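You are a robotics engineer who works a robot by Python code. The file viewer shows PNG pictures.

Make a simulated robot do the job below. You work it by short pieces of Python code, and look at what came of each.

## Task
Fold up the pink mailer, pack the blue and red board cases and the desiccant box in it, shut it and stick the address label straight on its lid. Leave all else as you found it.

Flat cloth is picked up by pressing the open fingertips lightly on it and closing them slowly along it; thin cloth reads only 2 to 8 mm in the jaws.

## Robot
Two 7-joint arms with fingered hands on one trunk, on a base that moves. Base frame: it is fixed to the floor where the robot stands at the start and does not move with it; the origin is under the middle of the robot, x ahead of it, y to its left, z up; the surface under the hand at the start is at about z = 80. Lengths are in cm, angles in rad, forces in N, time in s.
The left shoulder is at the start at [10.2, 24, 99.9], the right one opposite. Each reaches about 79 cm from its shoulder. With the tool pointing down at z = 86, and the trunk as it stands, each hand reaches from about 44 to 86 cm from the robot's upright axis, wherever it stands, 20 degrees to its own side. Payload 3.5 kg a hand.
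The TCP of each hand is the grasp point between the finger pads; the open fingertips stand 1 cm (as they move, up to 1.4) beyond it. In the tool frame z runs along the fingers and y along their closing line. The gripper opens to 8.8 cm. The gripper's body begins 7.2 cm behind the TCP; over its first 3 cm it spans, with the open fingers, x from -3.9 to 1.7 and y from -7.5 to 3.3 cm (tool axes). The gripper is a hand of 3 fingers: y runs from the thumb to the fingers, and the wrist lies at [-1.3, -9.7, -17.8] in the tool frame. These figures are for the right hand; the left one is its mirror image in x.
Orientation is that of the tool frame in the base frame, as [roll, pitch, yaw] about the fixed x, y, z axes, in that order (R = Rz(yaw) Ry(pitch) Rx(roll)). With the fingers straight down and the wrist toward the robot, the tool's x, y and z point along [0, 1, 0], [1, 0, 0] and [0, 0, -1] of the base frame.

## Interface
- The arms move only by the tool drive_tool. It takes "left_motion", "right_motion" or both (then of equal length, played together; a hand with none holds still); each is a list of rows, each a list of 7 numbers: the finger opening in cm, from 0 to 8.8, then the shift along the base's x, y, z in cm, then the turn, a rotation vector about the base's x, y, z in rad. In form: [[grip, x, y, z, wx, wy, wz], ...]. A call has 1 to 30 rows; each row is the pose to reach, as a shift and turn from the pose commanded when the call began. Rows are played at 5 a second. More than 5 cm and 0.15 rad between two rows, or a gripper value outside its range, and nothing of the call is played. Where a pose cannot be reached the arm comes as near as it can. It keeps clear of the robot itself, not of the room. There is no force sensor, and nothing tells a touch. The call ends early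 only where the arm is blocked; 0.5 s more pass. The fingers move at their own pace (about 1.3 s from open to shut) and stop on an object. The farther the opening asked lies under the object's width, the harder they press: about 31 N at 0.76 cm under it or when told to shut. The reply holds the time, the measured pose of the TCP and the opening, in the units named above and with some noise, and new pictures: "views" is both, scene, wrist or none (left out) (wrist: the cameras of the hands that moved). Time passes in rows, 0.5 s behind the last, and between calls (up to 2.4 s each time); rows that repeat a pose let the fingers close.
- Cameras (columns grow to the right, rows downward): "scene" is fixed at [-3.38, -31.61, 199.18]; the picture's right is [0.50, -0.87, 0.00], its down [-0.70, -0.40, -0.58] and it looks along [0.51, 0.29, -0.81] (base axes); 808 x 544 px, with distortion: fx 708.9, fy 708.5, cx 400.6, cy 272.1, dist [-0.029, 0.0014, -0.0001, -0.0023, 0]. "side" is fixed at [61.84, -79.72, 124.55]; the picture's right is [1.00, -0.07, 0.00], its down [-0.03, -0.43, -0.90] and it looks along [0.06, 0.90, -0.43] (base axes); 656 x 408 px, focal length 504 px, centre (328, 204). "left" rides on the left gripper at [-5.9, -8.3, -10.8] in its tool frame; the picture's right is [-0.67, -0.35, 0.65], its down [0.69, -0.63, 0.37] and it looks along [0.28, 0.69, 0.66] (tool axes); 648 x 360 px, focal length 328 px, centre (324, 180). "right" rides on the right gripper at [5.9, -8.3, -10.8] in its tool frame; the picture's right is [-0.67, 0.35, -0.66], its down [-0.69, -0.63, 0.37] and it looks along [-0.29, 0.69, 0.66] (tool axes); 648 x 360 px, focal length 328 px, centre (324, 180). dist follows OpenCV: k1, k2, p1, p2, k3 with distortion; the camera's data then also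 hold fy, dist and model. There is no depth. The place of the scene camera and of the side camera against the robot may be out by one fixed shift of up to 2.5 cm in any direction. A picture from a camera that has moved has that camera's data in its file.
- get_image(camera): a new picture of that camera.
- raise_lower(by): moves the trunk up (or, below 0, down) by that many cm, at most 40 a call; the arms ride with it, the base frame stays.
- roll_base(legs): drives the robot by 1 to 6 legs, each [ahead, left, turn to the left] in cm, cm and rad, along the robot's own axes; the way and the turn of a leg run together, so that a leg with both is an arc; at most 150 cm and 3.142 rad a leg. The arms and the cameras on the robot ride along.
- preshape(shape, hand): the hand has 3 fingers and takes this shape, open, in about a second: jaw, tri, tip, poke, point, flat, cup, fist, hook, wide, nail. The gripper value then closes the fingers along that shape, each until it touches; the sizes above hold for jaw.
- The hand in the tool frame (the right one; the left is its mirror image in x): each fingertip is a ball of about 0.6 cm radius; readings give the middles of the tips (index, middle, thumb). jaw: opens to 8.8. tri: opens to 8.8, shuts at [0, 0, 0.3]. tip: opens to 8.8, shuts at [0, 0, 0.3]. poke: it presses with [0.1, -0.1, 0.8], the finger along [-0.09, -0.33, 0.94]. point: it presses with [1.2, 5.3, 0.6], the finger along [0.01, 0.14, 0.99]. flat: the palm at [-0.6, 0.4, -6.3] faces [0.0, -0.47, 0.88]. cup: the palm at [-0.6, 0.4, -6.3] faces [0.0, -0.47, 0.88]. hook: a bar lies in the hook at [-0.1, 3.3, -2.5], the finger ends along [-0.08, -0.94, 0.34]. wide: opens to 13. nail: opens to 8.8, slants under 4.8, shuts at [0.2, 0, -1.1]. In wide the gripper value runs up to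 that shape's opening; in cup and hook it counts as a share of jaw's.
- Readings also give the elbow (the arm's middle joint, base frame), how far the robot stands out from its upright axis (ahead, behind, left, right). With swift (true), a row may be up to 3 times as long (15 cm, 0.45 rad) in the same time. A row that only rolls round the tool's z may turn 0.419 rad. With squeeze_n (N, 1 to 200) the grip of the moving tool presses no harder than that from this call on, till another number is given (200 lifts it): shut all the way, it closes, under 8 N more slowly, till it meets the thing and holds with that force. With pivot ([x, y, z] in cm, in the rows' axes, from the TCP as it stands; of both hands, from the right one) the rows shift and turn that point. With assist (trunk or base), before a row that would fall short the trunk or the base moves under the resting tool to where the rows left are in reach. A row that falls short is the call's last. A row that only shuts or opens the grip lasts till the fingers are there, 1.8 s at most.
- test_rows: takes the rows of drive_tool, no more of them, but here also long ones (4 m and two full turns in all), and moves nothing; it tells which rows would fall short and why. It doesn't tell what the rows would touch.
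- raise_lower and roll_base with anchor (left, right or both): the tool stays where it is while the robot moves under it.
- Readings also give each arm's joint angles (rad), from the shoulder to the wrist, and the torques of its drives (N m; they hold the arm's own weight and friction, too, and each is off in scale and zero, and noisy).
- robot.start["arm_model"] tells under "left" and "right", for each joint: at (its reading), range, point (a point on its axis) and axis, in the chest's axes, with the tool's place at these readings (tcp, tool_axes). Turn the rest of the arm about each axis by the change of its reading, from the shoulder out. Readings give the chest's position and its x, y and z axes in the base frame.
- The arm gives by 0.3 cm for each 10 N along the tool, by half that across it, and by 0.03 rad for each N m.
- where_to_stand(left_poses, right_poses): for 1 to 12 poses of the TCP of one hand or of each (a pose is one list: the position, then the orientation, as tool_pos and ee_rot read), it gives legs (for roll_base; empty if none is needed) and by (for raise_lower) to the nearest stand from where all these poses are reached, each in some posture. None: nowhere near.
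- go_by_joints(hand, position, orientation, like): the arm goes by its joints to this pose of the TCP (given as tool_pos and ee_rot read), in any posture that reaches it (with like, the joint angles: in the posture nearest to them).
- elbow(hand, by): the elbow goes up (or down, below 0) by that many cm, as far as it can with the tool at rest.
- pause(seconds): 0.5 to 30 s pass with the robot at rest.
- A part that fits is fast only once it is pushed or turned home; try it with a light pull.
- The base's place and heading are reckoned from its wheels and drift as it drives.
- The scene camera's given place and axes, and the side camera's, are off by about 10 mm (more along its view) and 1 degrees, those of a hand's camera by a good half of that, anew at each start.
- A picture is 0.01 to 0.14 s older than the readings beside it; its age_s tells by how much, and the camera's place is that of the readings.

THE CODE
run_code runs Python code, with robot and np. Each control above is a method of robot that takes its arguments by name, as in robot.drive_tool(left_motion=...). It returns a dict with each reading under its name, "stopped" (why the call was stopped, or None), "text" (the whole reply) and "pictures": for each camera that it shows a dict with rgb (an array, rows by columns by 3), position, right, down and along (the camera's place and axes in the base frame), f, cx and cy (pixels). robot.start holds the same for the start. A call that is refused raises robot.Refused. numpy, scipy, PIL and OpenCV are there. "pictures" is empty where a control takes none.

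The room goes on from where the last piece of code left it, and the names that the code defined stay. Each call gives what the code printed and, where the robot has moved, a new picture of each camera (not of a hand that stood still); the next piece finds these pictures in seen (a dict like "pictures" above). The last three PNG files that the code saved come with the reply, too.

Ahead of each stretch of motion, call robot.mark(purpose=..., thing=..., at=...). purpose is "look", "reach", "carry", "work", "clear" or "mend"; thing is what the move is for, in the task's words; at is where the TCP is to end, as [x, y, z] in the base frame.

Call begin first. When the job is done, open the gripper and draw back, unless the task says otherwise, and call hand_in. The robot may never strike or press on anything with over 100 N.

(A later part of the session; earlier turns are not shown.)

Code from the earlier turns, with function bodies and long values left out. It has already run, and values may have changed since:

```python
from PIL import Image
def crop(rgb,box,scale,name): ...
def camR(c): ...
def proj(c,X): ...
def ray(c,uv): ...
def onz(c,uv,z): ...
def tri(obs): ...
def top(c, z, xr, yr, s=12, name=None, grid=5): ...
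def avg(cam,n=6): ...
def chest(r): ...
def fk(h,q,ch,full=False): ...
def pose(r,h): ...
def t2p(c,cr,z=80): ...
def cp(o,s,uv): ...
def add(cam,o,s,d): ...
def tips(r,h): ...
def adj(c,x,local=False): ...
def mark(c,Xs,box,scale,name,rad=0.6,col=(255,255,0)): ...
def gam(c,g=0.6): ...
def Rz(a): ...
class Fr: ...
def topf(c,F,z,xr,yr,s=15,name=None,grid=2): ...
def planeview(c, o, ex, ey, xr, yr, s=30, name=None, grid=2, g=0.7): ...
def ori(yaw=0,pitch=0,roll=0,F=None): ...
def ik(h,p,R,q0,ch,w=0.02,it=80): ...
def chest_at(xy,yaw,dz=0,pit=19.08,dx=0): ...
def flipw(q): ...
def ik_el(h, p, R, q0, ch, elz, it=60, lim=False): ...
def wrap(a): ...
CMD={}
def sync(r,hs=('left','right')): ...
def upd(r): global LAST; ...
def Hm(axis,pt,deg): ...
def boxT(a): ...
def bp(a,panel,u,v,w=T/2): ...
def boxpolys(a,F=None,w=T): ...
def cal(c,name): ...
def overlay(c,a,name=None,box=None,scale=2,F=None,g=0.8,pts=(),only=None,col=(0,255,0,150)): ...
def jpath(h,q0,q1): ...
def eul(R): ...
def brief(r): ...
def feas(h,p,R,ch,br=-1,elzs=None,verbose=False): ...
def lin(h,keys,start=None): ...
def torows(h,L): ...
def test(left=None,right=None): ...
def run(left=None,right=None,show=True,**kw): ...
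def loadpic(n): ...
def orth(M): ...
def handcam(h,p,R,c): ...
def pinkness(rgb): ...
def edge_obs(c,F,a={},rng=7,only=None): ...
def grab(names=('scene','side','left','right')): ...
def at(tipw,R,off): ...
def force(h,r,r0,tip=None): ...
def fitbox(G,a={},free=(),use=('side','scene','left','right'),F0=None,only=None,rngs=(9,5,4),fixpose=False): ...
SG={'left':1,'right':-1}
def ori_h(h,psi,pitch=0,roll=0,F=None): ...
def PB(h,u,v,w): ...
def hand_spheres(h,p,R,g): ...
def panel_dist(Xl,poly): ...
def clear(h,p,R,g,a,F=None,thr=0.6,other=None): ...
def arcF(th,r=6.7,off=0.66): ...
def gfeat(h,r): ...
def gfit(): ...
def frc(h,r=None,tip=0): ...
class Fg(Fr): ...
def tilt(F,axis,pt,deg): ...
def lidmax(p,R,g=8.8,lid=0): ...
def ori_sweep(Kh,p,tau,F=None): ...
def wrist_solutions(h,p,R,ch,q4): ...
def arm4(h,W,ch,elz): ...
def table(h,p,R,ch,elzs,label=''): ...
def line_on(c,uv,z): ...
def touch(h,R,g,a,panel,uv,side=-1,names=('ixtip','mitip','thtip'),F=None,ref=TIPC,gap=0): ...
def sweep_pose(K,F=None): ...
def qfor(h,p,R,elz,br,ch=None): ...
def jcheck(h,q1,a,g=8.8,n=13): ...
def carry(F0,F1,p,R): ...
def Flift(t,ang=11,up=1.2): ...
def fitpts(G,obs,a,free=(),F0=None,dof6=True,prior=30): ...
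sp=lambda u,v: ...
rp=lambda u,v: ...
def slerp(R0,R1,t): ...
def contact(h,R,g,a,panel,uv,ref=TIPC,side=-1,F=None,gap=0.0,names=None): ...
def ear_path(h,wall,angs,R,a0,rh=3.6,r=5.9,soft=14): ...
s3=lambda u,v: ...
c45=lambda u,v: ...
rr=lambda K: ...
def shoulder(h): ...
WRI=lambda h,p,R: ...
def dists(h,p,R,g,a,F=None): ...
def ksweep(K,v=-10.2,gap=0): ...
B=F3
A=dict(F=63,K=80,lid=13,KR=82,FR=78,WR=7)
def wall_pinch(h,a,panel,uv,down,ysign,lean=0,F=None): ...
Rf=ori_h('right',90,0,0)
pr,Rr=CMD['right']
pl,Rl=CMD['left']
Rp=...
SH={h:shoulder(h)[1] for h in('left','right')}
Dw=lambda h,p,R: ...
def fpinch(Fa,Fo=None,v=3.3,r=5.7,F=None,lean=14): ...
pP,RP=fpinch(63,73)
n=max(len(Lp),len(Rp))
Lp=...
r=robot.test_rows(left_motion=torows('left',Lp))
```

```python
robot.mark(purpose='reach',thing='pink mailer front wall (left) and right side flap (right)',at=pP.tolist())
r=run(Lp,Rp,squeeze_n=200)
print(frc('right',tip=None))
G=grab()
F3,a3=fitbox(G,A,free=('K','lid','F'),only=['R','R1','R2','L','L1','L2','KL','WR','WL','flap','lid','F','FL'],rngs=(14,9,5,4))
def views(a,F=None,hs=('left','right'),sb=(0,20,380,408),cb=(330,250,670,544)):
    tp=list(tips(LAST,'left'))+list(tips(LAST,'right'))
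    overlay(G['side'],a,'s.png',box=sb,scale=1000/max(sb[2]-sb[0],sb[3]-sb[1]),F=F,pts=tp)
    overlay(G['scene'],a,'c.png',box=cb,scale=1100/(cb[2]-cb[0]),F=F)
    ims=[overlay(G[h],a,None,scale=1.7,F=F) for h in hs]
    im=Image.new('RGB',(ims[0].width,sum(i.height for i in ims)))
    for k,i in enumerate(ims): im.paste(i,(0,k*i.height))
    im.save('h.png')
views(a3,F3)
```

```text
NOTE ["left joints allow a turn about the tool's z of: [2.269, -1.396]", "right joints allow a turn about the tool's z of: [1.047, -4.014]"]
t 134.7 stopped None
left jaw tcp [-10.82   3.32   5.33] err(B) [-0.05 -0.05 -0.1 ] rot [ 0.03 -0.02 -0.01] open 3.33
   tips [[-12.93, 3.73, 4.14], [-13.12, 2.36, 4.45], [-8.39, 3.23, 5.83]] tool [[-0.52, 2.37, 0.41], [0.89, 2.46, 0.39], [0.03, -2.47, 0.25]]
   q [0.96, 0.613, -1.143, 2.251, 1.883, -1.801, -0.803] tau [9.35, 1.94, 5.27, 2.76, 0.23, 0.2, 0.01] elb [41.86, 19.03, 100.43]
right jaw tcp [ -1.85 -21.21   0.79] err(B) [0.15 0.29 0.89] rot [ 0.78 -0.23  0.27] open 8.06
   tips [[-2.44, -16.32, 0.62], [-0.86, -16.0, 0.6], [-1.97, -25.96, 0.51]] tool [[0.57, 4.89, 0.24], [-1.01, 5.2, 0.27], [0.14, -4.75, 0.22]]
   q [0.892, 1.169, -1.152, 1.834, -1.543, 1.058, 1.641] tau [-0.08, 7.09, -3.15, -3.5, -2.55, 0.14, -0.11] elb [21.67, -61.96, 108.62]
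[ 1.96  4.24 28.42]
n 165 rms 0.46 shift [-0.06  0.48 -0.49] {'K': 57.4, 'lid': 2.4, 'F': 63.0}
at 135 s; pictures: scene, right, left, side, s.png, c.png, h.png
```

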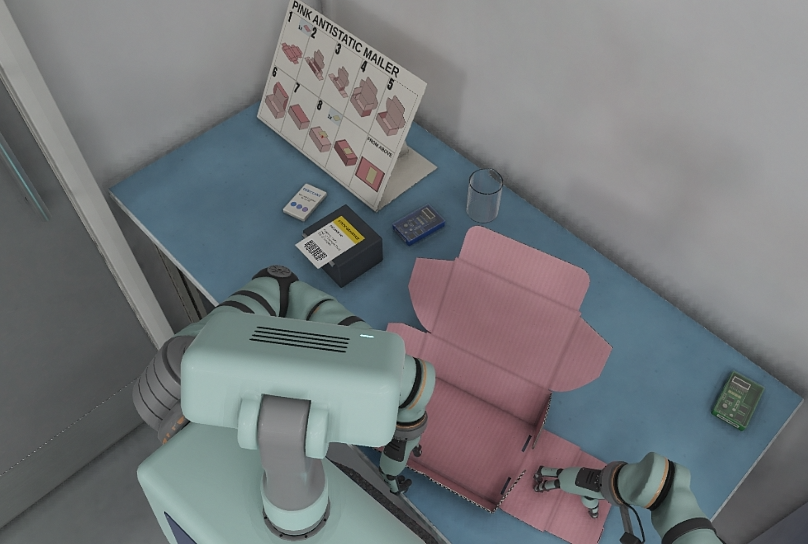

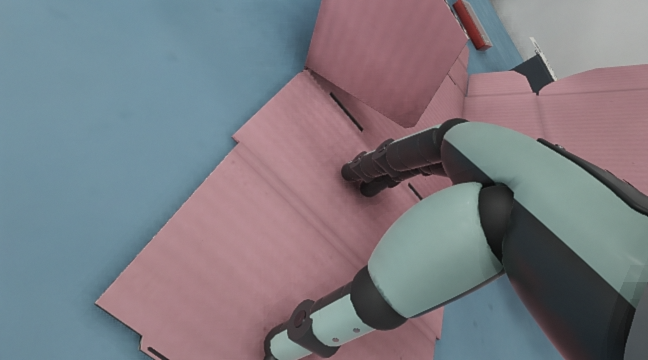

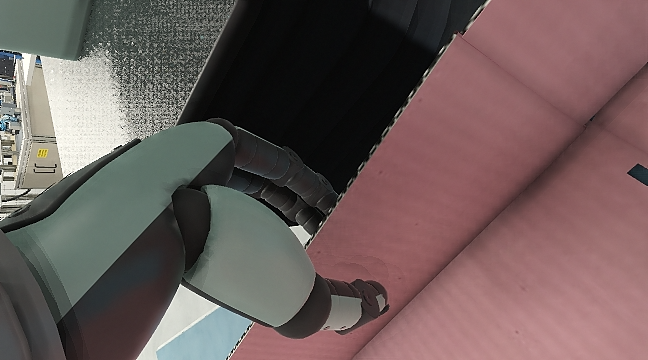

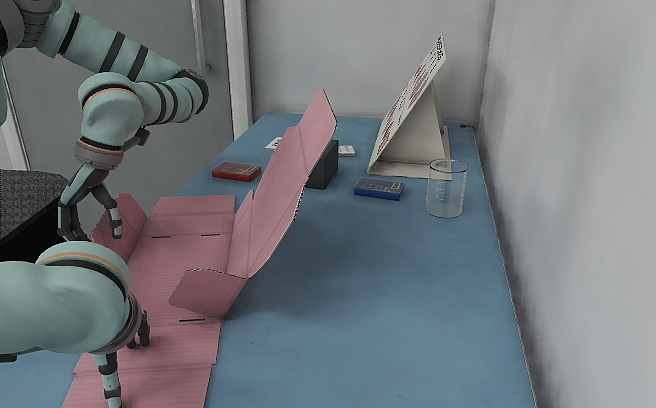

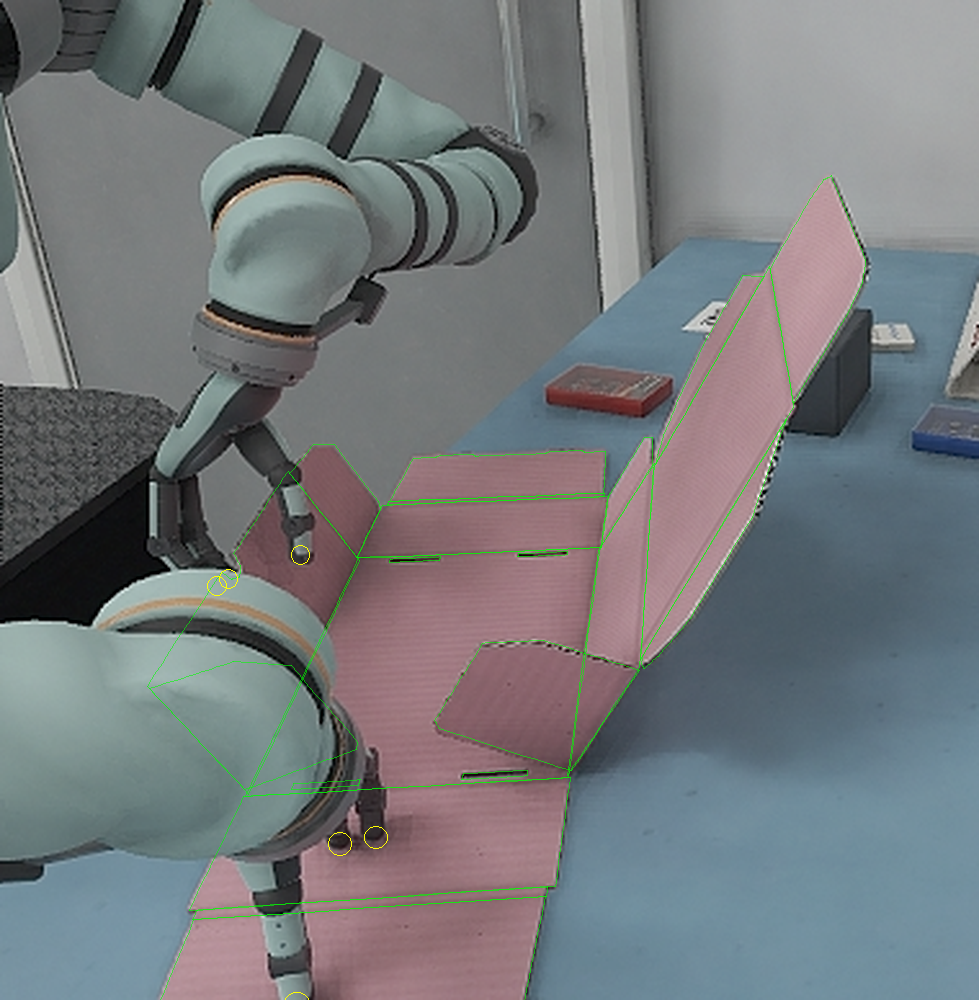

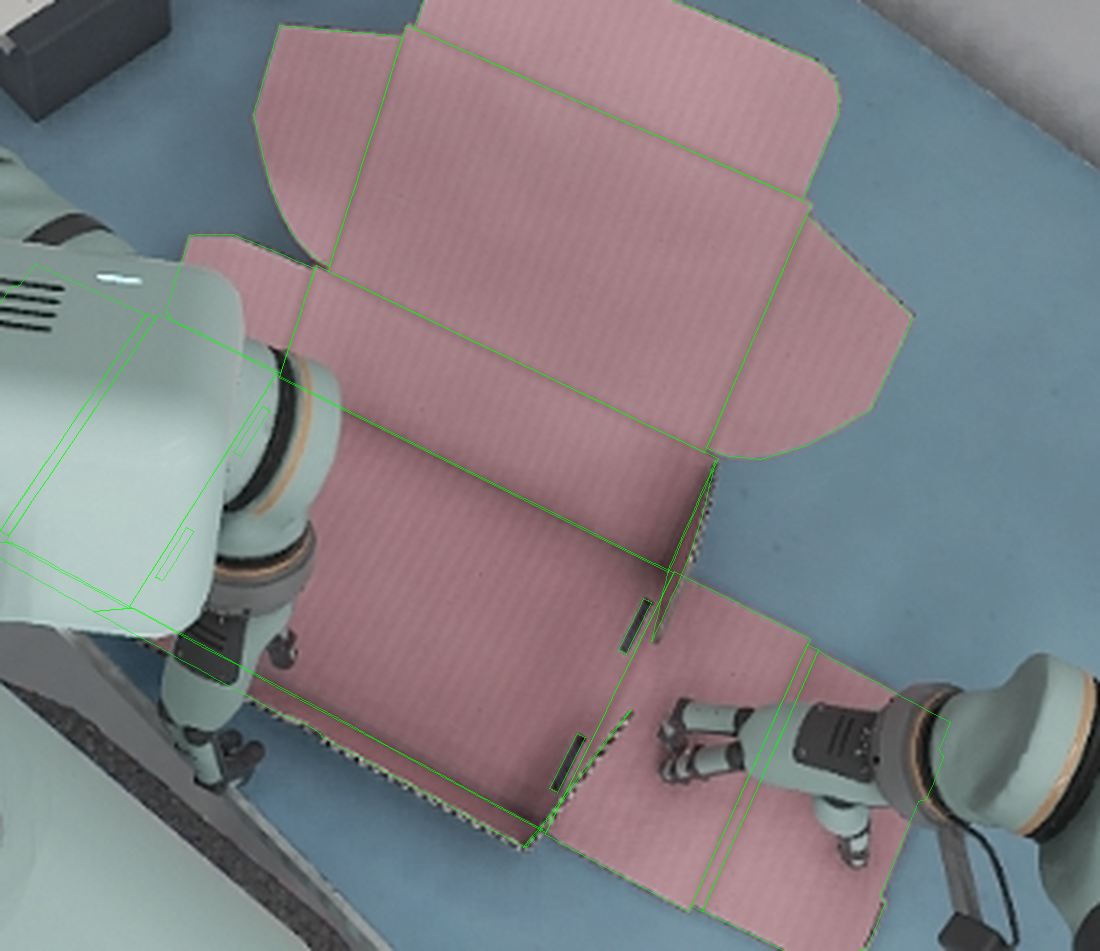

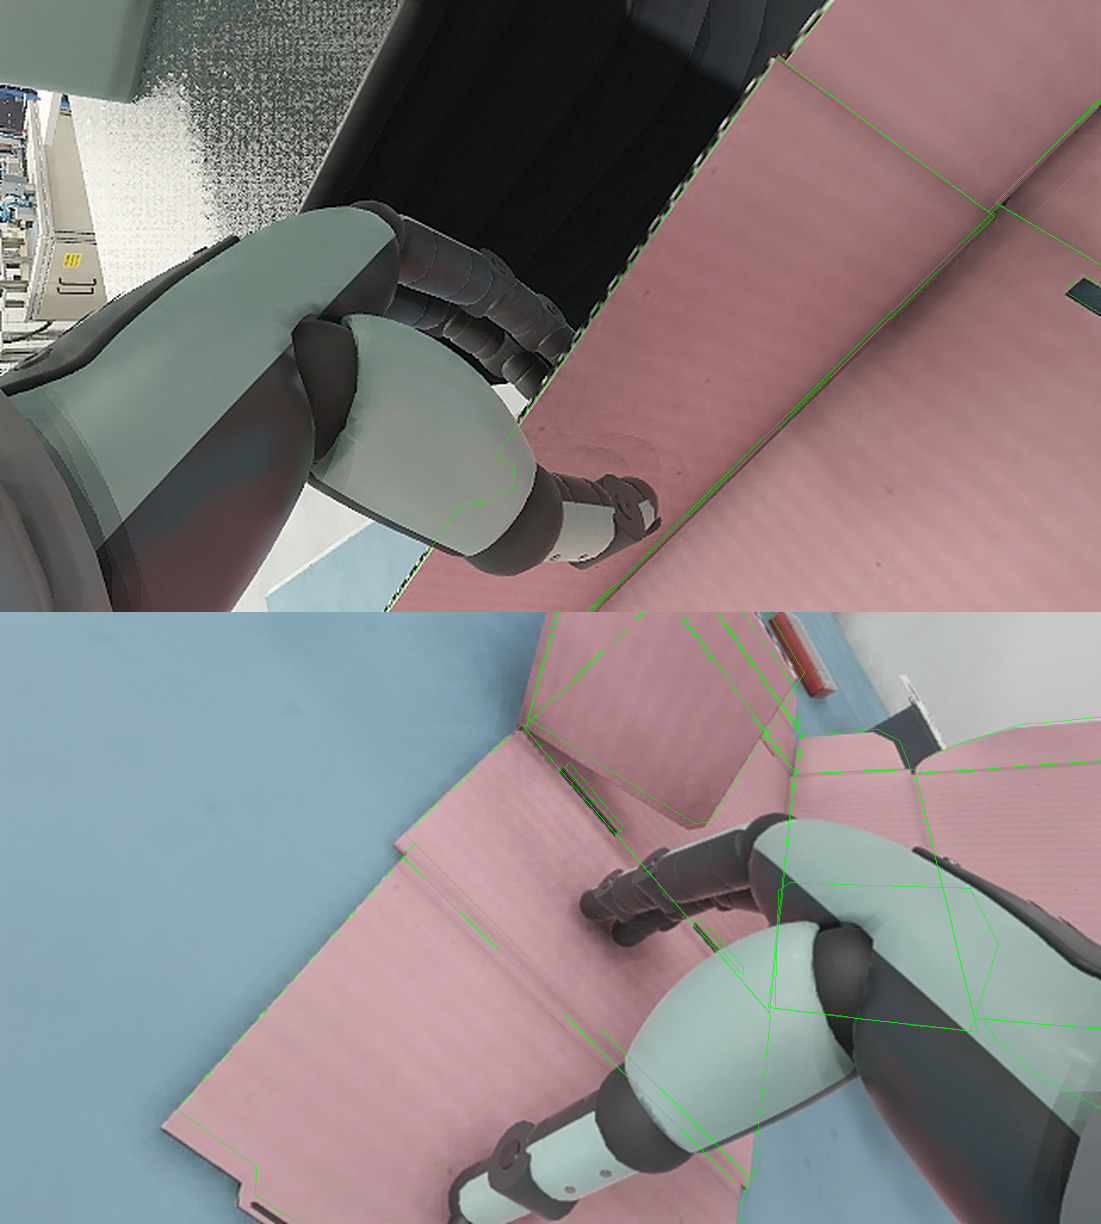

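```python
B=F3
A=dict(F=63,K=57.4,lid=2.4,KR=82,FR=78,WR=7)
for g in(0,2,4,6,8.8):
    N,X,rad=hand_spheres('right',np.zeros(3),np.eye(3),g); print(g,{n:X[i].round(2).tolist() for i,n in enumerate(N) if n in('thtip','ixtip','mitip')})
N,X,rad=hand_spheres('right',np.zeros(3),np.eye(3),8.8); print([(n,X[i].round(1).tolist(),rad[i]) for i,n in enumerate(N) if n[:2] in('th','ix')])
def two_tip(h,Tb,Fb,zdes,F=None):
    """pose from thumb tip and finger-pair middle (box frame); zdes wished finger direction (box frame)"""
    F=F or B; Tb=np.array(Tb,float); Fb=np.array(Fb,float); d=np.linalg.norm(Fb-Tb); y=(Fb-Tb)/d
    z=np.array(zdes,float); z=z-y*(z@y); z/=np.linalg.norm(z); R=F.R@np.c_[np.cross(y,z),y,z]
    g=float(np.clip(d-1.3,0,8.8)); off=np.array([-0.1*(1 if h=='right' else -1),0,0.27])
    return F.w((Tb+Fb)/2)-R@off,R,g
ch=chest(LAST)
tests=[('start',(-12.5,-17,4.5),(-5,-19.5,9),(0.2,0.85,-0.45),dict(R=54)),
('flap up',(-12,-10.8,5.6),(-5,-12,11.4),(0.2,0.85,-0.45),dict(R=90,R1=10,R2=10)),
('F up',(-9.1,-10.8,6.2),(-4.5,-12,11.4),(0.2,0.85,-0.45),dict(R=90,R1=10,R2=10,F=87)),
('60',(-9.1,-11,6.2),(-4.5,-9.1,10.8),(0.2,0.7,-0.7),dict(R=90,R1=30,R2=30,F=87)),
('95',(-9.1,-11,6.2),(-4.5,-7.5,8.9),(0.1,0.4,-0.9),dict(R=90,R1=47,R2=47,F=87)),
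('round',(-9.1,-13.5,6.4),(-4.5,-7.5,8.9),(0.1,0.4,-0.9),dict(R=90,R1=47,R2=47,F=82)),
('side',(-5,-13.2,6.4),(-4,-7.5,8.9),(0,0.3,-0.9),dict(R=90,R1=47,R2=47,F=82))]
for nm,Tb,Fb,z,aa in tests:
    p,R,g=two_tip('right',Tb,Fb,z); a={**A,'K':87,'KR':90,'FR':90,**aa}
    print(nm,B.l(p).round(1),'g %.1f'%g,'wrist',B.l(WRI('right',p,R)).round(1),Dw('right',p,R),clear('right',p,R,g,a,thr=0.3)); table('right',p,R,ch,[95,100,105,110])
```

```text
0 {'thtip': [0.0, -0.7, 0.3], 'ixtip': [0.5, 0.6, 0.3], 'mitip': [-0.9, 0.6, 0.3]}
2 {'thtip': [0.0, -1.66, 0.26], 'ixtip': [0.5, 1.59, 0.29], 'mitip': [-0.9, 1.59, 0.29]}
4 {'thtip': [0.0, -2.62, 0.22], 'ixtip': [0.5, 2.59, 0.28], 'mitip': [-0.9, 2.59, 0.28]}
6 {'thtip': [0.0, -3.58, 0.18], 'ixtip': [0.5, 3.58, 0.27], 'mitip': [-0.9, 3.58, 0.27]}
8.8 {'thtip': [0.0, -4.92, 0.12], 'ixtip': [0.5, 4.97, 0.25], 'mitip': [-0.9, 4.97, 0.25]}
[('thtip', [0.0, -4.9, 0.1], np.float64(0.65)), ('th0', [0.0, -4.7, -0.5], np.float64(0.6933333333333334)), ('th0', [0.0, -4.6, -1.1], np.float64(0.7366666666666667)), ('th1', [0.0, -4.4, -1.7], np.float64(0.78)), ('th1', [0.0, -4.0, -2.6], np.float64(0.8366666666666668)), ('th1', [0.0, -3.6, -3.6], np.float64(0.8933333333333333)), ('th2', [0.0, -3.2, -4.5], np.float64(0.95)), ('th2', [0.0, -2.9, -5.3], np.float64(1.1)), ('th2', [0.0, -2.6, -6.2], np.float64(1.25)), ('thb', [0.0, -2.3, -7.0], np.float64(1.4)), ('ixtip', [0.5, 5.0, 0.2], np.float64(0.55)), ('ix0', [0.5, 5.1, -0.2], np.float64(0.5800000000000001)), ('ix0', [0.5, 5.3, -0.6], np.float64(0.61)), ('ix1', [0.5, 5.4, -1.0], np.float64(0.64)), ('ix1', [0.5, 5.4, -1.8], np.float64(0.66)), ('ix1', [0.5, 5.3, -2.6], np.float64(0.6799999999999999)), ('ix2', [0.5, 5.2, -3.3], np.float64(0.7)), ('ix2', [0.6, 4.4, -4.4], np.float64(0.7166666666666667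)), ('ix2', [0.7, 3.6, -5.6], np.float64(0.7333333333333334)), ('ixb', [0.8, 2.8, -6.7], np.float64(0.75))]
start [ -8.9 -18.4   6.9] g 7.8 wrist [-24.8 -31.    6.9] 33.0 ['R2:ixtip -0.57']
 | 95 j4=2.1 N[2.8 -0.4 -1.2] P[-0.6 0.4 1.7] | 100 j4=2.1 N[-2.3 -0.5 -2.2] P[0.6 0.5 0.7] | 105 j4=2.1 N[-1.7 -0.9 -2.5] P[1.0 0.9 0.2] | 110 j4=2.1 N[-1.2 -1.5 -2.4] P[1.1 1.5 -0.1]
flap up [ -8.7 -11.6   8.7] g 7.9 wrist [-22.6 -26.3   7.1] 32.3 ['F:th0 0.13', 'FR:th0 0.14', 'R2:ixtip 0.01']
 | 95 j4=2.2 N[-3.0 -0.4 -1.8] P[-0.1 0.4 1.1] | 100 j4=2.2 N[-2.0 -0.6 -2.6] P[0.8 0.6 0.2] | 105 j4=2.2 N[-1.5 -1.1 -2.7] P[1.0 1.1 -0.2] | 110 j4=2.2 N[-1.0 -1.8 -2.5] P[1.0 1.8 -0.5]
F up [ -7.  -11.6   8.9] g 5.7 wrist [-20.8 -25.9   4.7] 35.1 ['F:thtip 0.04', 'R2:ixtip -0.01']
 | 95 j4=2.0 N[-2.5 -0.6 -2.2] P[0.3 0.6 0.6] | 100 j4=2.1 N[-1.9 -1.0 -2.6] P[0.8 1.0 0.0] | 105 j4=2.1 N[-1.4 -1.4 -2.6] P[0.9 1.4 -0.3] | 110: -
60 [ -6.9 -10.2   8.7] g 5.5 wrist [-17.9 -26.9  12.3] 30.2 ['F:thtip 0.03', 'FR:th0 0.23', 'R2:mitip -0.14']
 | 95 j4=2.2 N[2.0 -0.4 -0.8] P[-1.3 0.4 2.1] | 100 j4=2.2 N[-2.9 -0.2 -2.2] P[0.2 0.2 0.9] | 105 j4=2.3 N[-1.8 -0.4 -3.1] P[1.1 0.4 -0.1] | 110 j4=2.3 N[-1.5 -0.7 -3.1] P[1.3 0.7 -0.4]
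95 [-6.9 -9.3  7.8] g 5.1 wrist [-16.  -23.6  19. ] 26.0 ['F:thtip 0.02', 'FR:th1 0.21', 'R2:mitip -0.05']
 | 95 j4=2.4 N[1.1 -0.8 0.3] P[-2.4 0.8 3.0] | 100 j4=2.4 N[0.9 -0.6 0.5] P[-2.6 0.6 -2.9] | 105 j4=2.4 N[0.4 -0.4 1.0] P[-2.9 0.4 -2.4] | 110 j4=2.4 N[-0.1 -0.4 1.7] P[2.8 0.4 -1.7]
round [ -6.9 -10.5   7.9] g 6.7 wrist [-12.4 -24.7  21.3] 27.5 ['R2:mitip 0.04']
 | 95 j4=2.3 N[1.5 -1.1 0.1] P[-2.3 1.1 2.6] | 100 j4=2.3 N[1.4 -0.8 0.1] P[-2.2 0.8 2.8] | 105 j4=2.4 N[1.3 -0.6 0.2] P[-2.2 0.6 3.0] | 110 j4=2.4 N[1.0 -0.4 0.4] P[-2.3 0.4 -2.9]
side [ -4.6 -10.4   7.9] g 5.0 wrist [ -5.1 -26.5  20.3] 34.5 ['R:thtip 0.13', 'R2:mitip 0.13']
 | 95 j4=2.1 N[2.0 -1.3 -0.5] P[-1.9 1.3 1.9] | 100 j4=2.1 N[2.1 -1.0 -0.6] P[-1.6 1.0 2.0] | 105 j4=2.1 N[2.2 -0.8 -0.8] P[-1.4 0.8 1.9] | 110 j4=2.1 N[2.4 -0.6 -1.0] P[-1.1 0.6 1.8]
at 135 s; pictures: none, as the robot has not moved
```

```python
THT=lambda g:np.array([0,-0.7-g*0.48,0.3-g*0.02])
def thumb_at(h,pb,R,g,F=None): return (F or B).w(pb)-R@THT(g)
pl,Rl=CMD['left']; pr,Rr=CMD['right']
R32=ori_h('right',90,32,0)
gT=7.5
Rp=lin('right',[(1,pr+[0,0,1.6],Rr,8.8),(2,thumb_at('right',(-3,-29,2.4),ori_h('right',90,15,0),8),ori_h('right',90,15,0),8),(3,thumb_at('right',(-4.4,-30.2,1.05),R32,gT),R32,gT)])
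Ft=[tilt(B,(0,1,0),(8.05,0,0),d) for d in(3,6,9,12)]
print(B.l(Ft[-1].w((-8,0,0))))
Lp=[(pl,Rl,3.6)]*0+[(*carry(B,f,pl,Rl),0) for f in Ft]
Lp=[(pl,Rl,0)]*3+Lp
for i in range(7):
    l=Lp[i]; r_=Rp[min(i,len(Rp)-1)]; f=B if i<3 else Ft[i-3]
    print(i,B.l(l[0]).round(1),Dw('left',*l[:2]),'|',B.l(r_[0]).round(1),clear('right',*r_,A,F=f,thr=0.7))
r=test(Lp,Rp)
```

```text
[-7.65 -0.    3.34]
0 [-10.7   2.8   5.4] 31.6 | [ -1.8 -22.    1.5] ['R:ixtip 0.52', 'R2:thtip 0.55']
1 [-10.7   2.8   5.4] 31.6 | [ -2.4 -23.3   2.6] []
2 [-10.7   2.8   5.4] 31.6 | [ -3.  -24.7   3.7] []
3 [-10.4   2.8   6.4] 32.3 | [ -3.5 -25.3   3.6] []
4 [-10.1   2.8   7.4] 33.0 | [ -3.9 -26.    3.5] ['R2:thtip 0.55']
5 [-9.7  2.8  8.3] 33.9 | [ -4.4 -26.6   3.5] ['table:thtip 0.40']
6 [-9.2  2.8  9.2] 34.8 | [ -4.4 -26.6   3.5] ['table:thtip 0.40']
every row is in reach
left fingertips at the last pose, as now bent (base frame): [[31.8, -11.7, 88.5], [31.9, -13.1, 88.8], [36.6, -12.0, 89.1]]
right fingertips at the last pose, as now bent (base frame): [[38.9, -37.1, 86.0], [40.4, -36.8, 86.1], [39.5, -45.3, 80.8]]
at 135 s; pictures: scene, side
```

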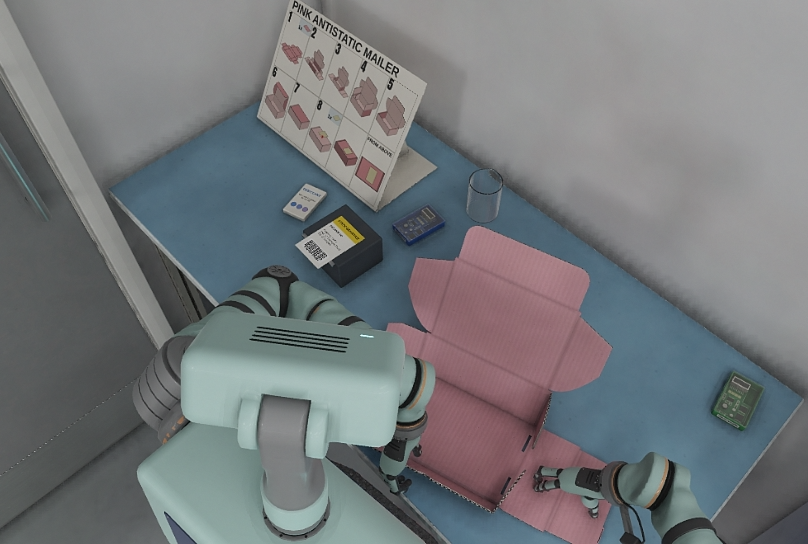

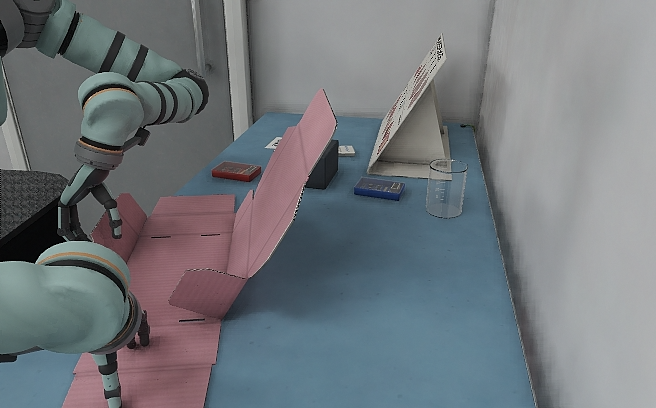

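```python
robot.mark(purpose='reach',thing='pink mailer right side flap (lift the front to get under it)',at=Rp[-1][0].tolist())
Lp=[(pl,Rl,0)]*5+[(*carry(B,f,pl,Rl),0) for f in Ft]
r=run(Lp,[(pr,Rr,8.8)]*2+Rp)
G=grab()
views(A,Ft[-1])
```

```text
NOTE ["left joints allow a turn about the tool's z of: [2.793, -1.396]", "right joints allow a turn about the tool's z of: [1.396, -6.283]"]
t 138.8 stopped None
left jaw tcp [-9.16  2.81  8.94] err(B) [ 0.05  0.01 -0.28] rot [ 0.26 -0.04  0.  ] open 0.0
   tips [[-9.38, 3.23, 8.44], [-9.57, 2.01, 8.83], [-8.56, 2.78, 8.81]] tool [[-0.52, 0.26, 0.37], [0.76, 0.43, 0.26], [-0.01, -0.58, 0.19]]
   q [1.033, 0.67, -1.049, 2.145, 2.218, -1.772, -0.922] tau [9.79, 3.01, 5.78, 2.43, 0.39, 0.24, -0.01] elb [43.27, 19.81, 102.76]
right jaw tcp [ -4.45 -26.44   3.41] err(B) [-0.05  0.19 -0.04] rot [ 0.29 -0.11  0.19] open 7.53
   tips [[-4.98, -22.63, 5.52], [-3.62, -22.51, 5.52], [-4.47, -29.94, 0.79]] tool [[0.51, 4.35, 0.25], [-0.85, 4.45, 0.32], [0.03, -4.36, 0.35]]
   q [0.586, 1.227, -0.908, 1.564, -0.956, 1.415, 0.819] tau [7.45, 9.86, 5.87, 0.54, 0.42, 0.33, -0.05] elb [15.39, -63.23, 106.25]
at 139 s; pictures: scene, right, left, side, s.png, c.png, h.png
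```

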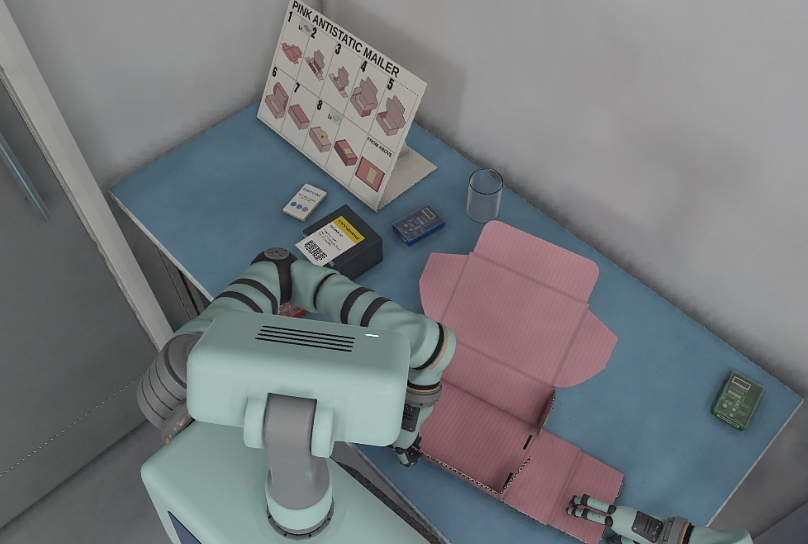

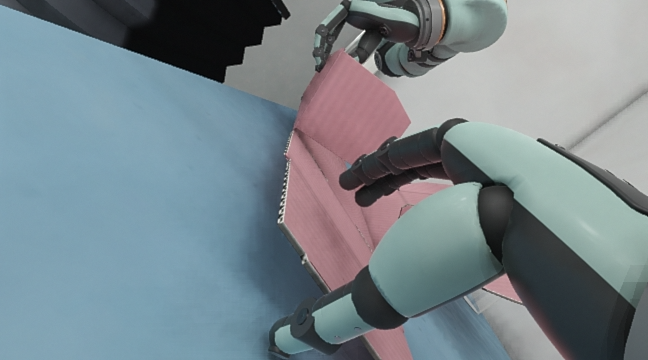

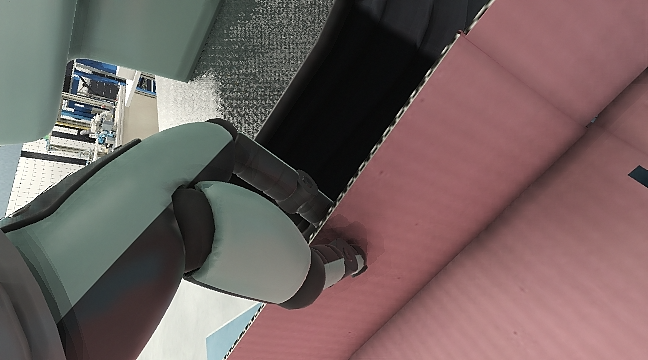

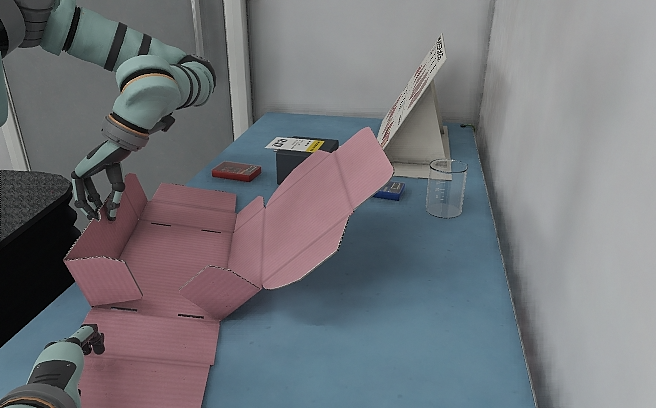

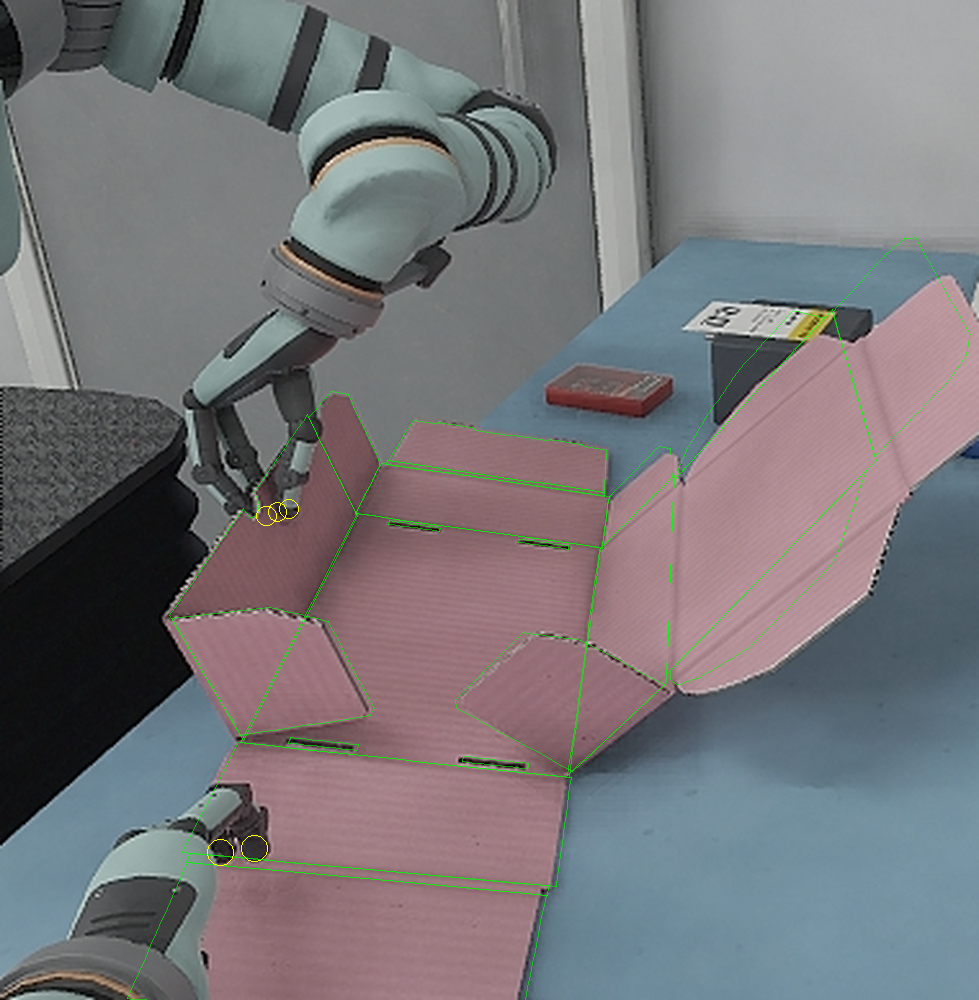

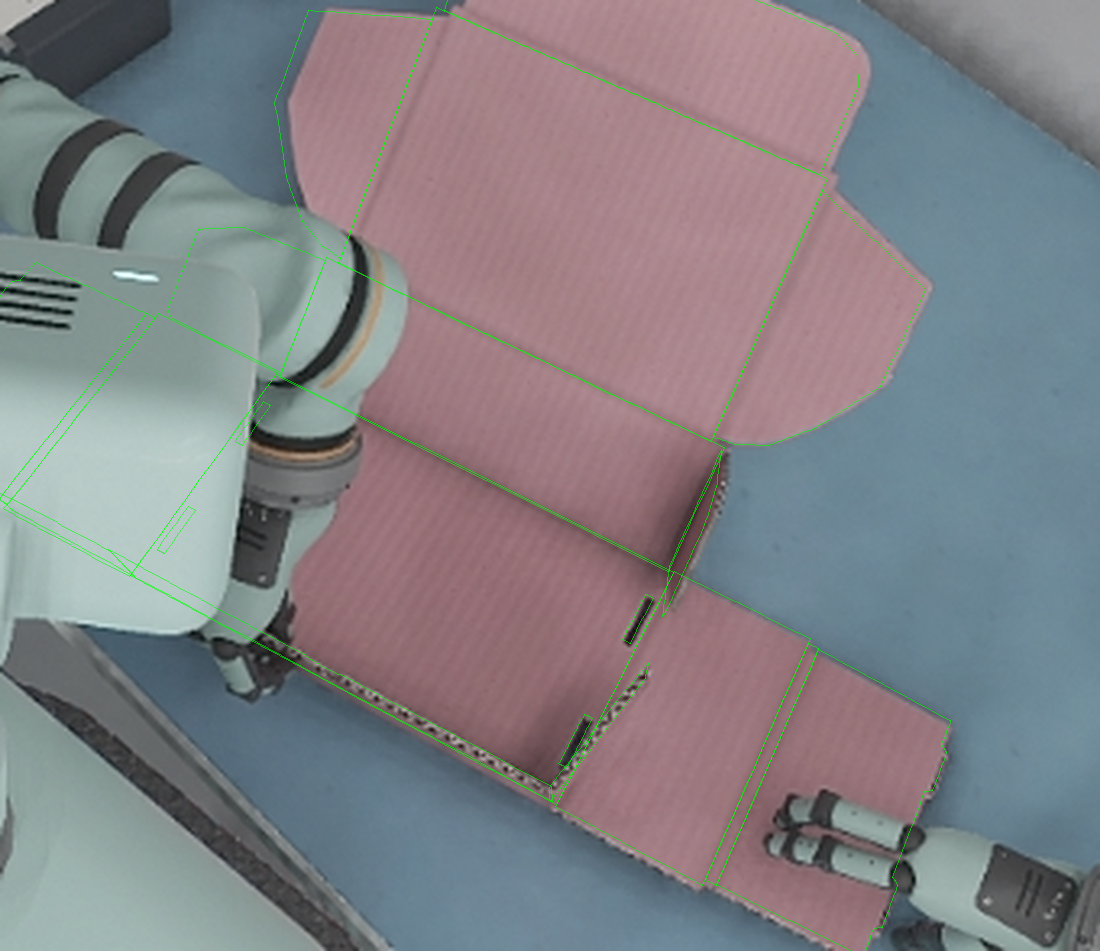

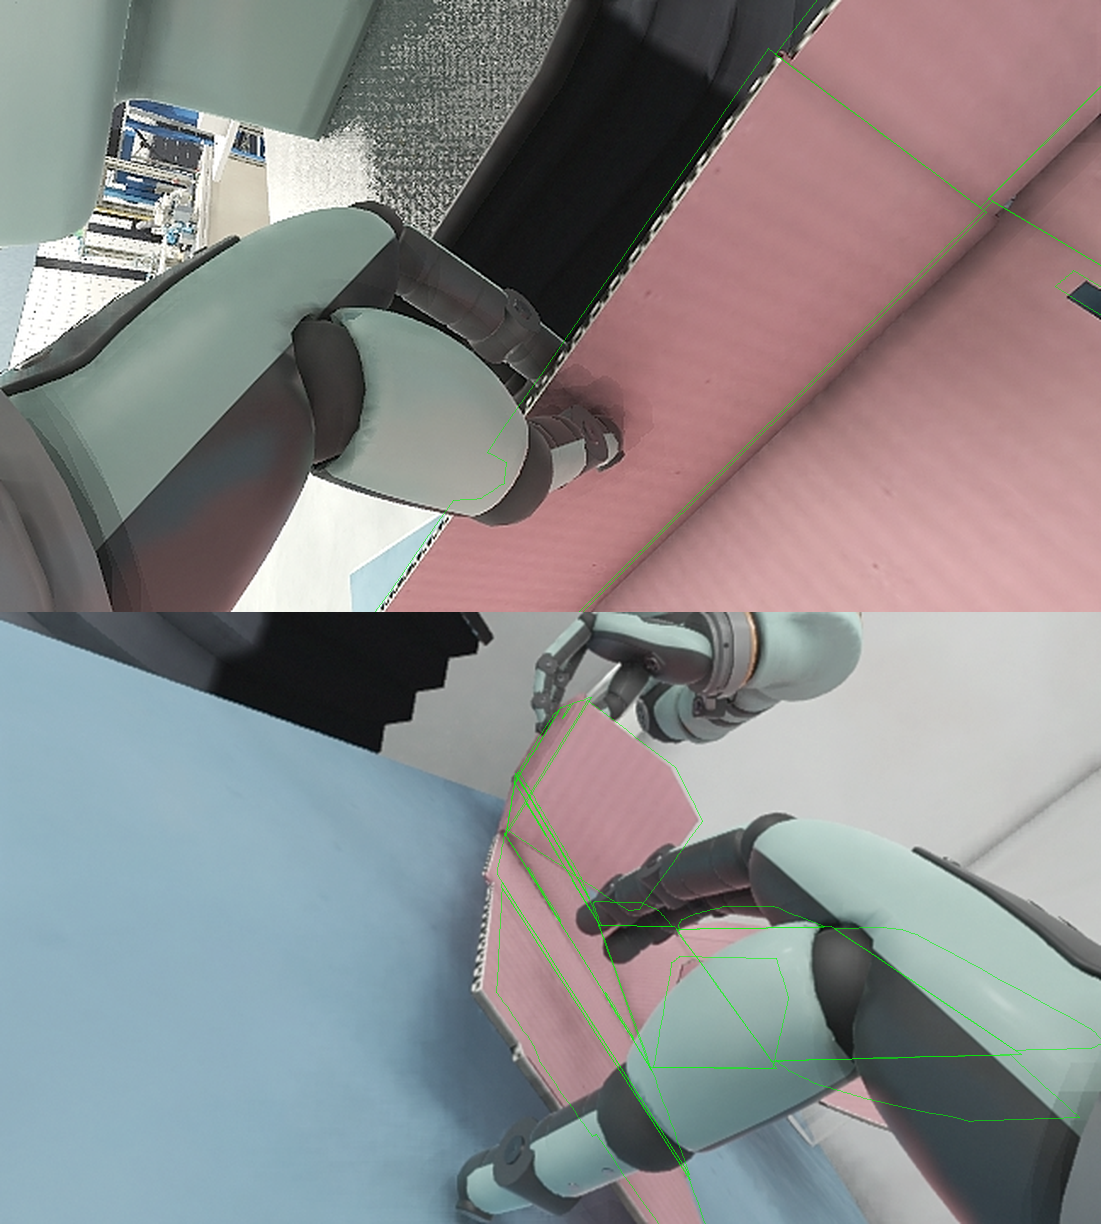

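```python
A=dict(F=63,K=53,lid=1,KR=82,FR=78,WR=7)
def flapang(Ra,s='R',r=14.3):
    M=min(0.0054*Ra,0.08+0.001*Ra); return {s:Ra,s+'1':M*(r-7.85)/r/0.0052,s+'2':M*(r-8.45)/r/0.0052}
steps=[(1.5,12,32),(7,10,32),(15,6.5,33),(25,3,34),(36,0,35),(46,0,36),(56,0,36),(64,0,36)]
Rp=[(thumb_at('right',(-4.4,-28.6,1.05),R32,gT),R32,gT)]; Lp=[CMD['left']+(0,)]
for Ra,t,pit in steps:
    f=tilt(B,(0,1,0),(8.05,0,0),t); a={**A,**flapang(Ra)}; R=ori_h('right',90,pit,0)
    p,nm=contact('right',R,gT,a,'R2',(-4.3,-26.6),ref=THT(gT),F=f,names=('th',))
    Rp.append((p,R,gT)); Lp.append((*carry(B,f,pl,Rl),0))
    print(Ra,{k:round(a[k]) for k in('R1','R2')},B.l(p+R@THT(gT)).round(1),nm,clear('right',p,R,gT,a,F=f,thr=0.5,other=Lp[-1]))
Rp=lin('right',[(1,*x) for x in Rp]); print(len(Rp))
Af={**A,'R':38,'R1':1,'R2':1}
for u,v,pit,ro in((0.5,-5,0,0),(0.5,-4,0,0),(1,-4,0,6),(1,-5,0,8)):
    R=ori_h('right',90,pit,ro); p=B.w((u,v,0.8)); print(u,v,ro,{k:round(float(x),1) for k,x in dists('right',p,R,8.8,Af).items() if x<2.5},Dw('right',p,R))
```

```text
1.5 {'R1': 1, 'R2': 1} [ -5.4 -26.9  -3.7] thb ['table:thtip -4.32', 'R:mi1 -0.54', 'R1:ix1 -0.65', 'R2:thb -0.91']
7 {'R1': 3, 'R2': 3} [ -4.7 -27.7  -1.1] th2 ['table:thtip -1.78', 'R:ixtip -0.35', 'R1:ixtip -0.54', 'R2:ix0 -0.32']
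15 {'R1': 7, 'R2': 6} [ -4.  -27.1   3.8] th1 ['R2:th1 -0.00']
25 {'R1': 9, 'R2': 8} [ -4.  -25.6   6.8] th1 ['R2:th1 -0.01']
36 {'R1': 10, 'R2': 9} [ -4.3 -23.4   9.2] th1 ['R2:th1 -0.00']
46 {'R1': 11, 'R2': 10} [ -4.3 -21.1  11.3] th1 ['R2:th1 -0.02']
56 {'R1': 12, 'R2': 11} [ -4.3 -18.8  12.7] thtip ['R2:thtip -0.00']
64 {'R1': 12, 'R2': 11} [ -4.3 -16.8  13.5] thtip ['R2:thtip -0.00']
11
0.5 -5 0 {'table': -0.0, 'base': -0.2, 'FR': 1.6, 'KR': 2.1, 'R': 1.7} 41.2
0.5 -4 0 {'table': -0.0, 'base': -0.2, 'FR': 1.6} 41.3
1 -4 6 {'table': -0.1, 'base': -0.3, 'FR': 2.3, 'KR': 1.9} 43.5
1 -5 8 {'table': -0.1, 'base': -0.3, 'FR': 2.4, 'KR': 1.1, 'R': 1.7} 44.0
at 139 s; pictures: none, as the robot has not moved
```

```python
def thumb_under(h,R,g,a,u,F=None,along=1.7):
    F=F or B; s=SG[h]; pan=('L' if s>0 else 'R')+'2'
    E=F.w(bp(a,pan,u,s*28.55,0)); N,X,rad=hand_spheres(h,np.zeros(3),R,g)
    tip=X[N.index('thtip')]; d=X[N.index('th1')]-tip; d/=np.linalg.norm(d)
    e=F.R@boxT(a)[pan][:3,:3]@np.array([0,s,0]); n=R[:,1]-d*(R[:,1]@d); n/=np.linalg.norm(n)
    if e@n<0: return E-n*0.78-d*along-tip,'edge'
    nn=F.R@boxT(a)[pan][:3,2]; return E-e*along-nn*0.66-tip,'tip'
steps=[(-1,12,32),(5,10.5,32),(13,7,33),(23,3.5,34),(34,0,35),(45,0,36),(56,0,36),(64,0,36)]
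Rp=[]; Lp=[]
for Ra,t,pit in steps:
    f=tilt(B,(0,1,0),(8.05,0,0),t); a={**A,**flapang(Ra)}; R=ori_h('right',90,pit,0)
    p,nm=thumb_under('right',R,gT,a,-4.3,f,along=1.8)
    Rp.append((p,R,gT)); Lp.append((*carry(B,f,pl,Rl),0))
    print(Ra,B.l(p+R@THT(gT)).round(1),nm,clear('right',p,R,gT,a,F=f,thr=0.5,other=Lp[-1]))
Rp=lin('right',[(1,*x) for x in Rp]); print(len(Rp))
r=test(Lp,Rp)
```

```text
-1 [ -4.1 -28.6   0.2] edge ['table:thtip -0.44', 'R2:th1 -0.06']
5 [ -3.7 -28.5   2.3] edge ['R2:th1 -0.05']
13 [ -3.6 -27.7   4.7] edge ['R2:th1 -0.03']
23 [ -3.8 -26.1   7.2] edge ['R2:th1 -0.01']
34 [ -4.3 -24.    9.1] edge ['R2:th1 -0.00']
45 [ -4.3 -21.3  11.3] tip ['R2:th1 -0.10']
56 [ -4.3 -18.8  12.9] tip ['R2:thtip 0.01']
64 [ -4.3 -16.9  13.7] tip ['R2:thtip 0.01']
8
every row is in reach
left fingertips at the last pose, as now bent (base frame): [[32.5, -11.7, 84.9], [32.3, -12.9, 85.2], [33.3, -12.1, 85.4]]
right fingertips at the last pose, as now bent (base frame): [[38.8, -24.5, 98.7], [40.2, -24.4, 98.7], [39.5, -31.6, 93.6]]
at 139 s; pictures: scene, side
```

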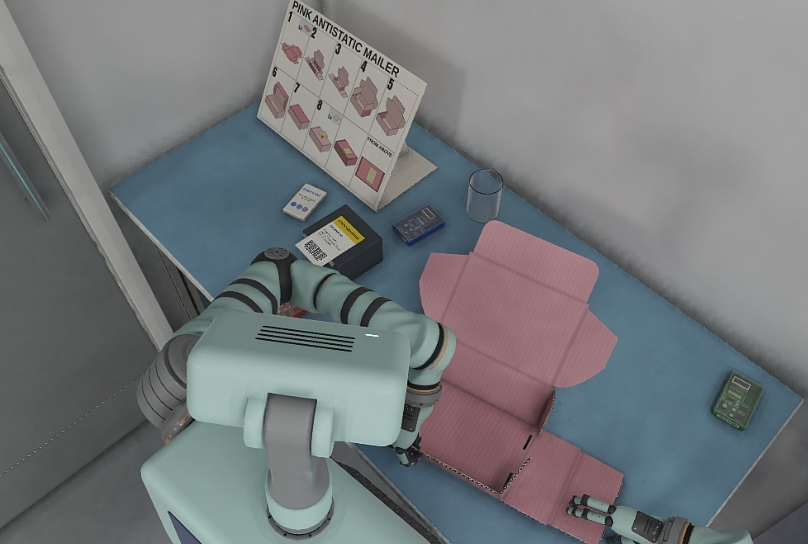

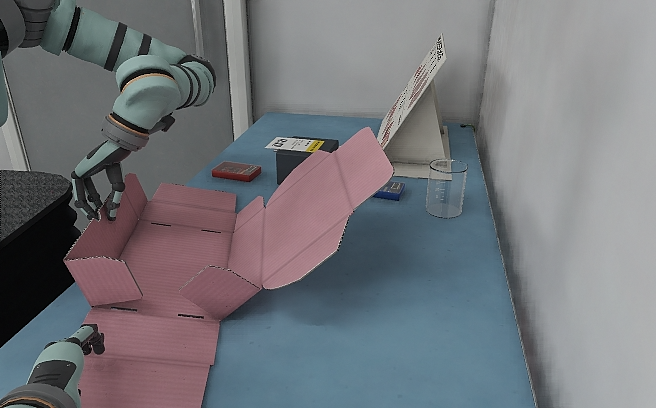

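```python
Rp[0]=(thumb_at('right',(-4.2,-28.3,1.1),R32,gT),R32,gT)
Rp[1]=(thumb_at('right',(-3.9,-28.0,2.3),R32,gT),R32,gT)
Rp[2]=(Rp[2][0]+B.R@[0,0.3,0],*Rp[2][1:])
robot.mark(purpose='work',thing='pink mailer right side flap (bend it up)',at=Rp[-1][0].tolist())
r=run(Lp,Rp)
G=grab()
a={**A,**flapang(64)}
F3,a3=fitbox(G,a,free=('K','lid'),only=['L','L1','L2','KL','WR','WL','flap','lid','F','FL'],rngs=(14,9,5,4))
views(a3,F3)
```

```text
NOTE ["left joints allow a turn about the tool's z of: [2.269, -1.396]", "right joints allow a turn about the tool's z of: [0.873, -3.665]"]
t 140.9 stopped None
left jaw tcp [-10.75   2.84   5.27] err(B) [ 0.    0.04 -0.16] rot [0.26 0.02 0.15] open 0.0
   tips [[-10.86, 3.26, 4.73], [-11.13, 2.04, 5.08], [-10.14, 2.82, 5.26]] tool [[-0.52, 0.26, 0.37], [0.76, 0.43, 0.26], [-0.01, -0.58, 0.19]]
   q [0.962, 0.621, -1.148, 2.264, 1.88, -1.796, -0.796] tau [8.6, 2.38, 5.23, 2.5, 0.02, 0.13, -0.05] elb [41.61, 19.25, 100.39]
right jaw tcp [ -4.34 -13.2   16.36] err(B) [-0.04  0.27  0.02] rot [ 0.19 -0.06  0.24] open 7.34
   tips [[-4.86, -9.55, 18.73], [-3.5, -9.42, 18.73], [-4.29, -16.56, 13.62]] tool [[0.51, 4.35, 0.25], [-0.85, 4.45, 0.32], [-0.03, -4.33, 0.23]]
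   q [0.742, 1.251, -0.836, 2.051, -0.867, 0.997, 1.419] tau [7.73, 6.62, 6.2, 1.16, 0.6, 0.24, 0.06] elb [18.15, -63.3, 109.3]
n 166 rms 0.68 shift [-0.    0.19  0.78] {'K': 48.8, 'lid': 2.0}
at 141 s; pictures: scene, right, left, side, s.png, c.png, h.png
```

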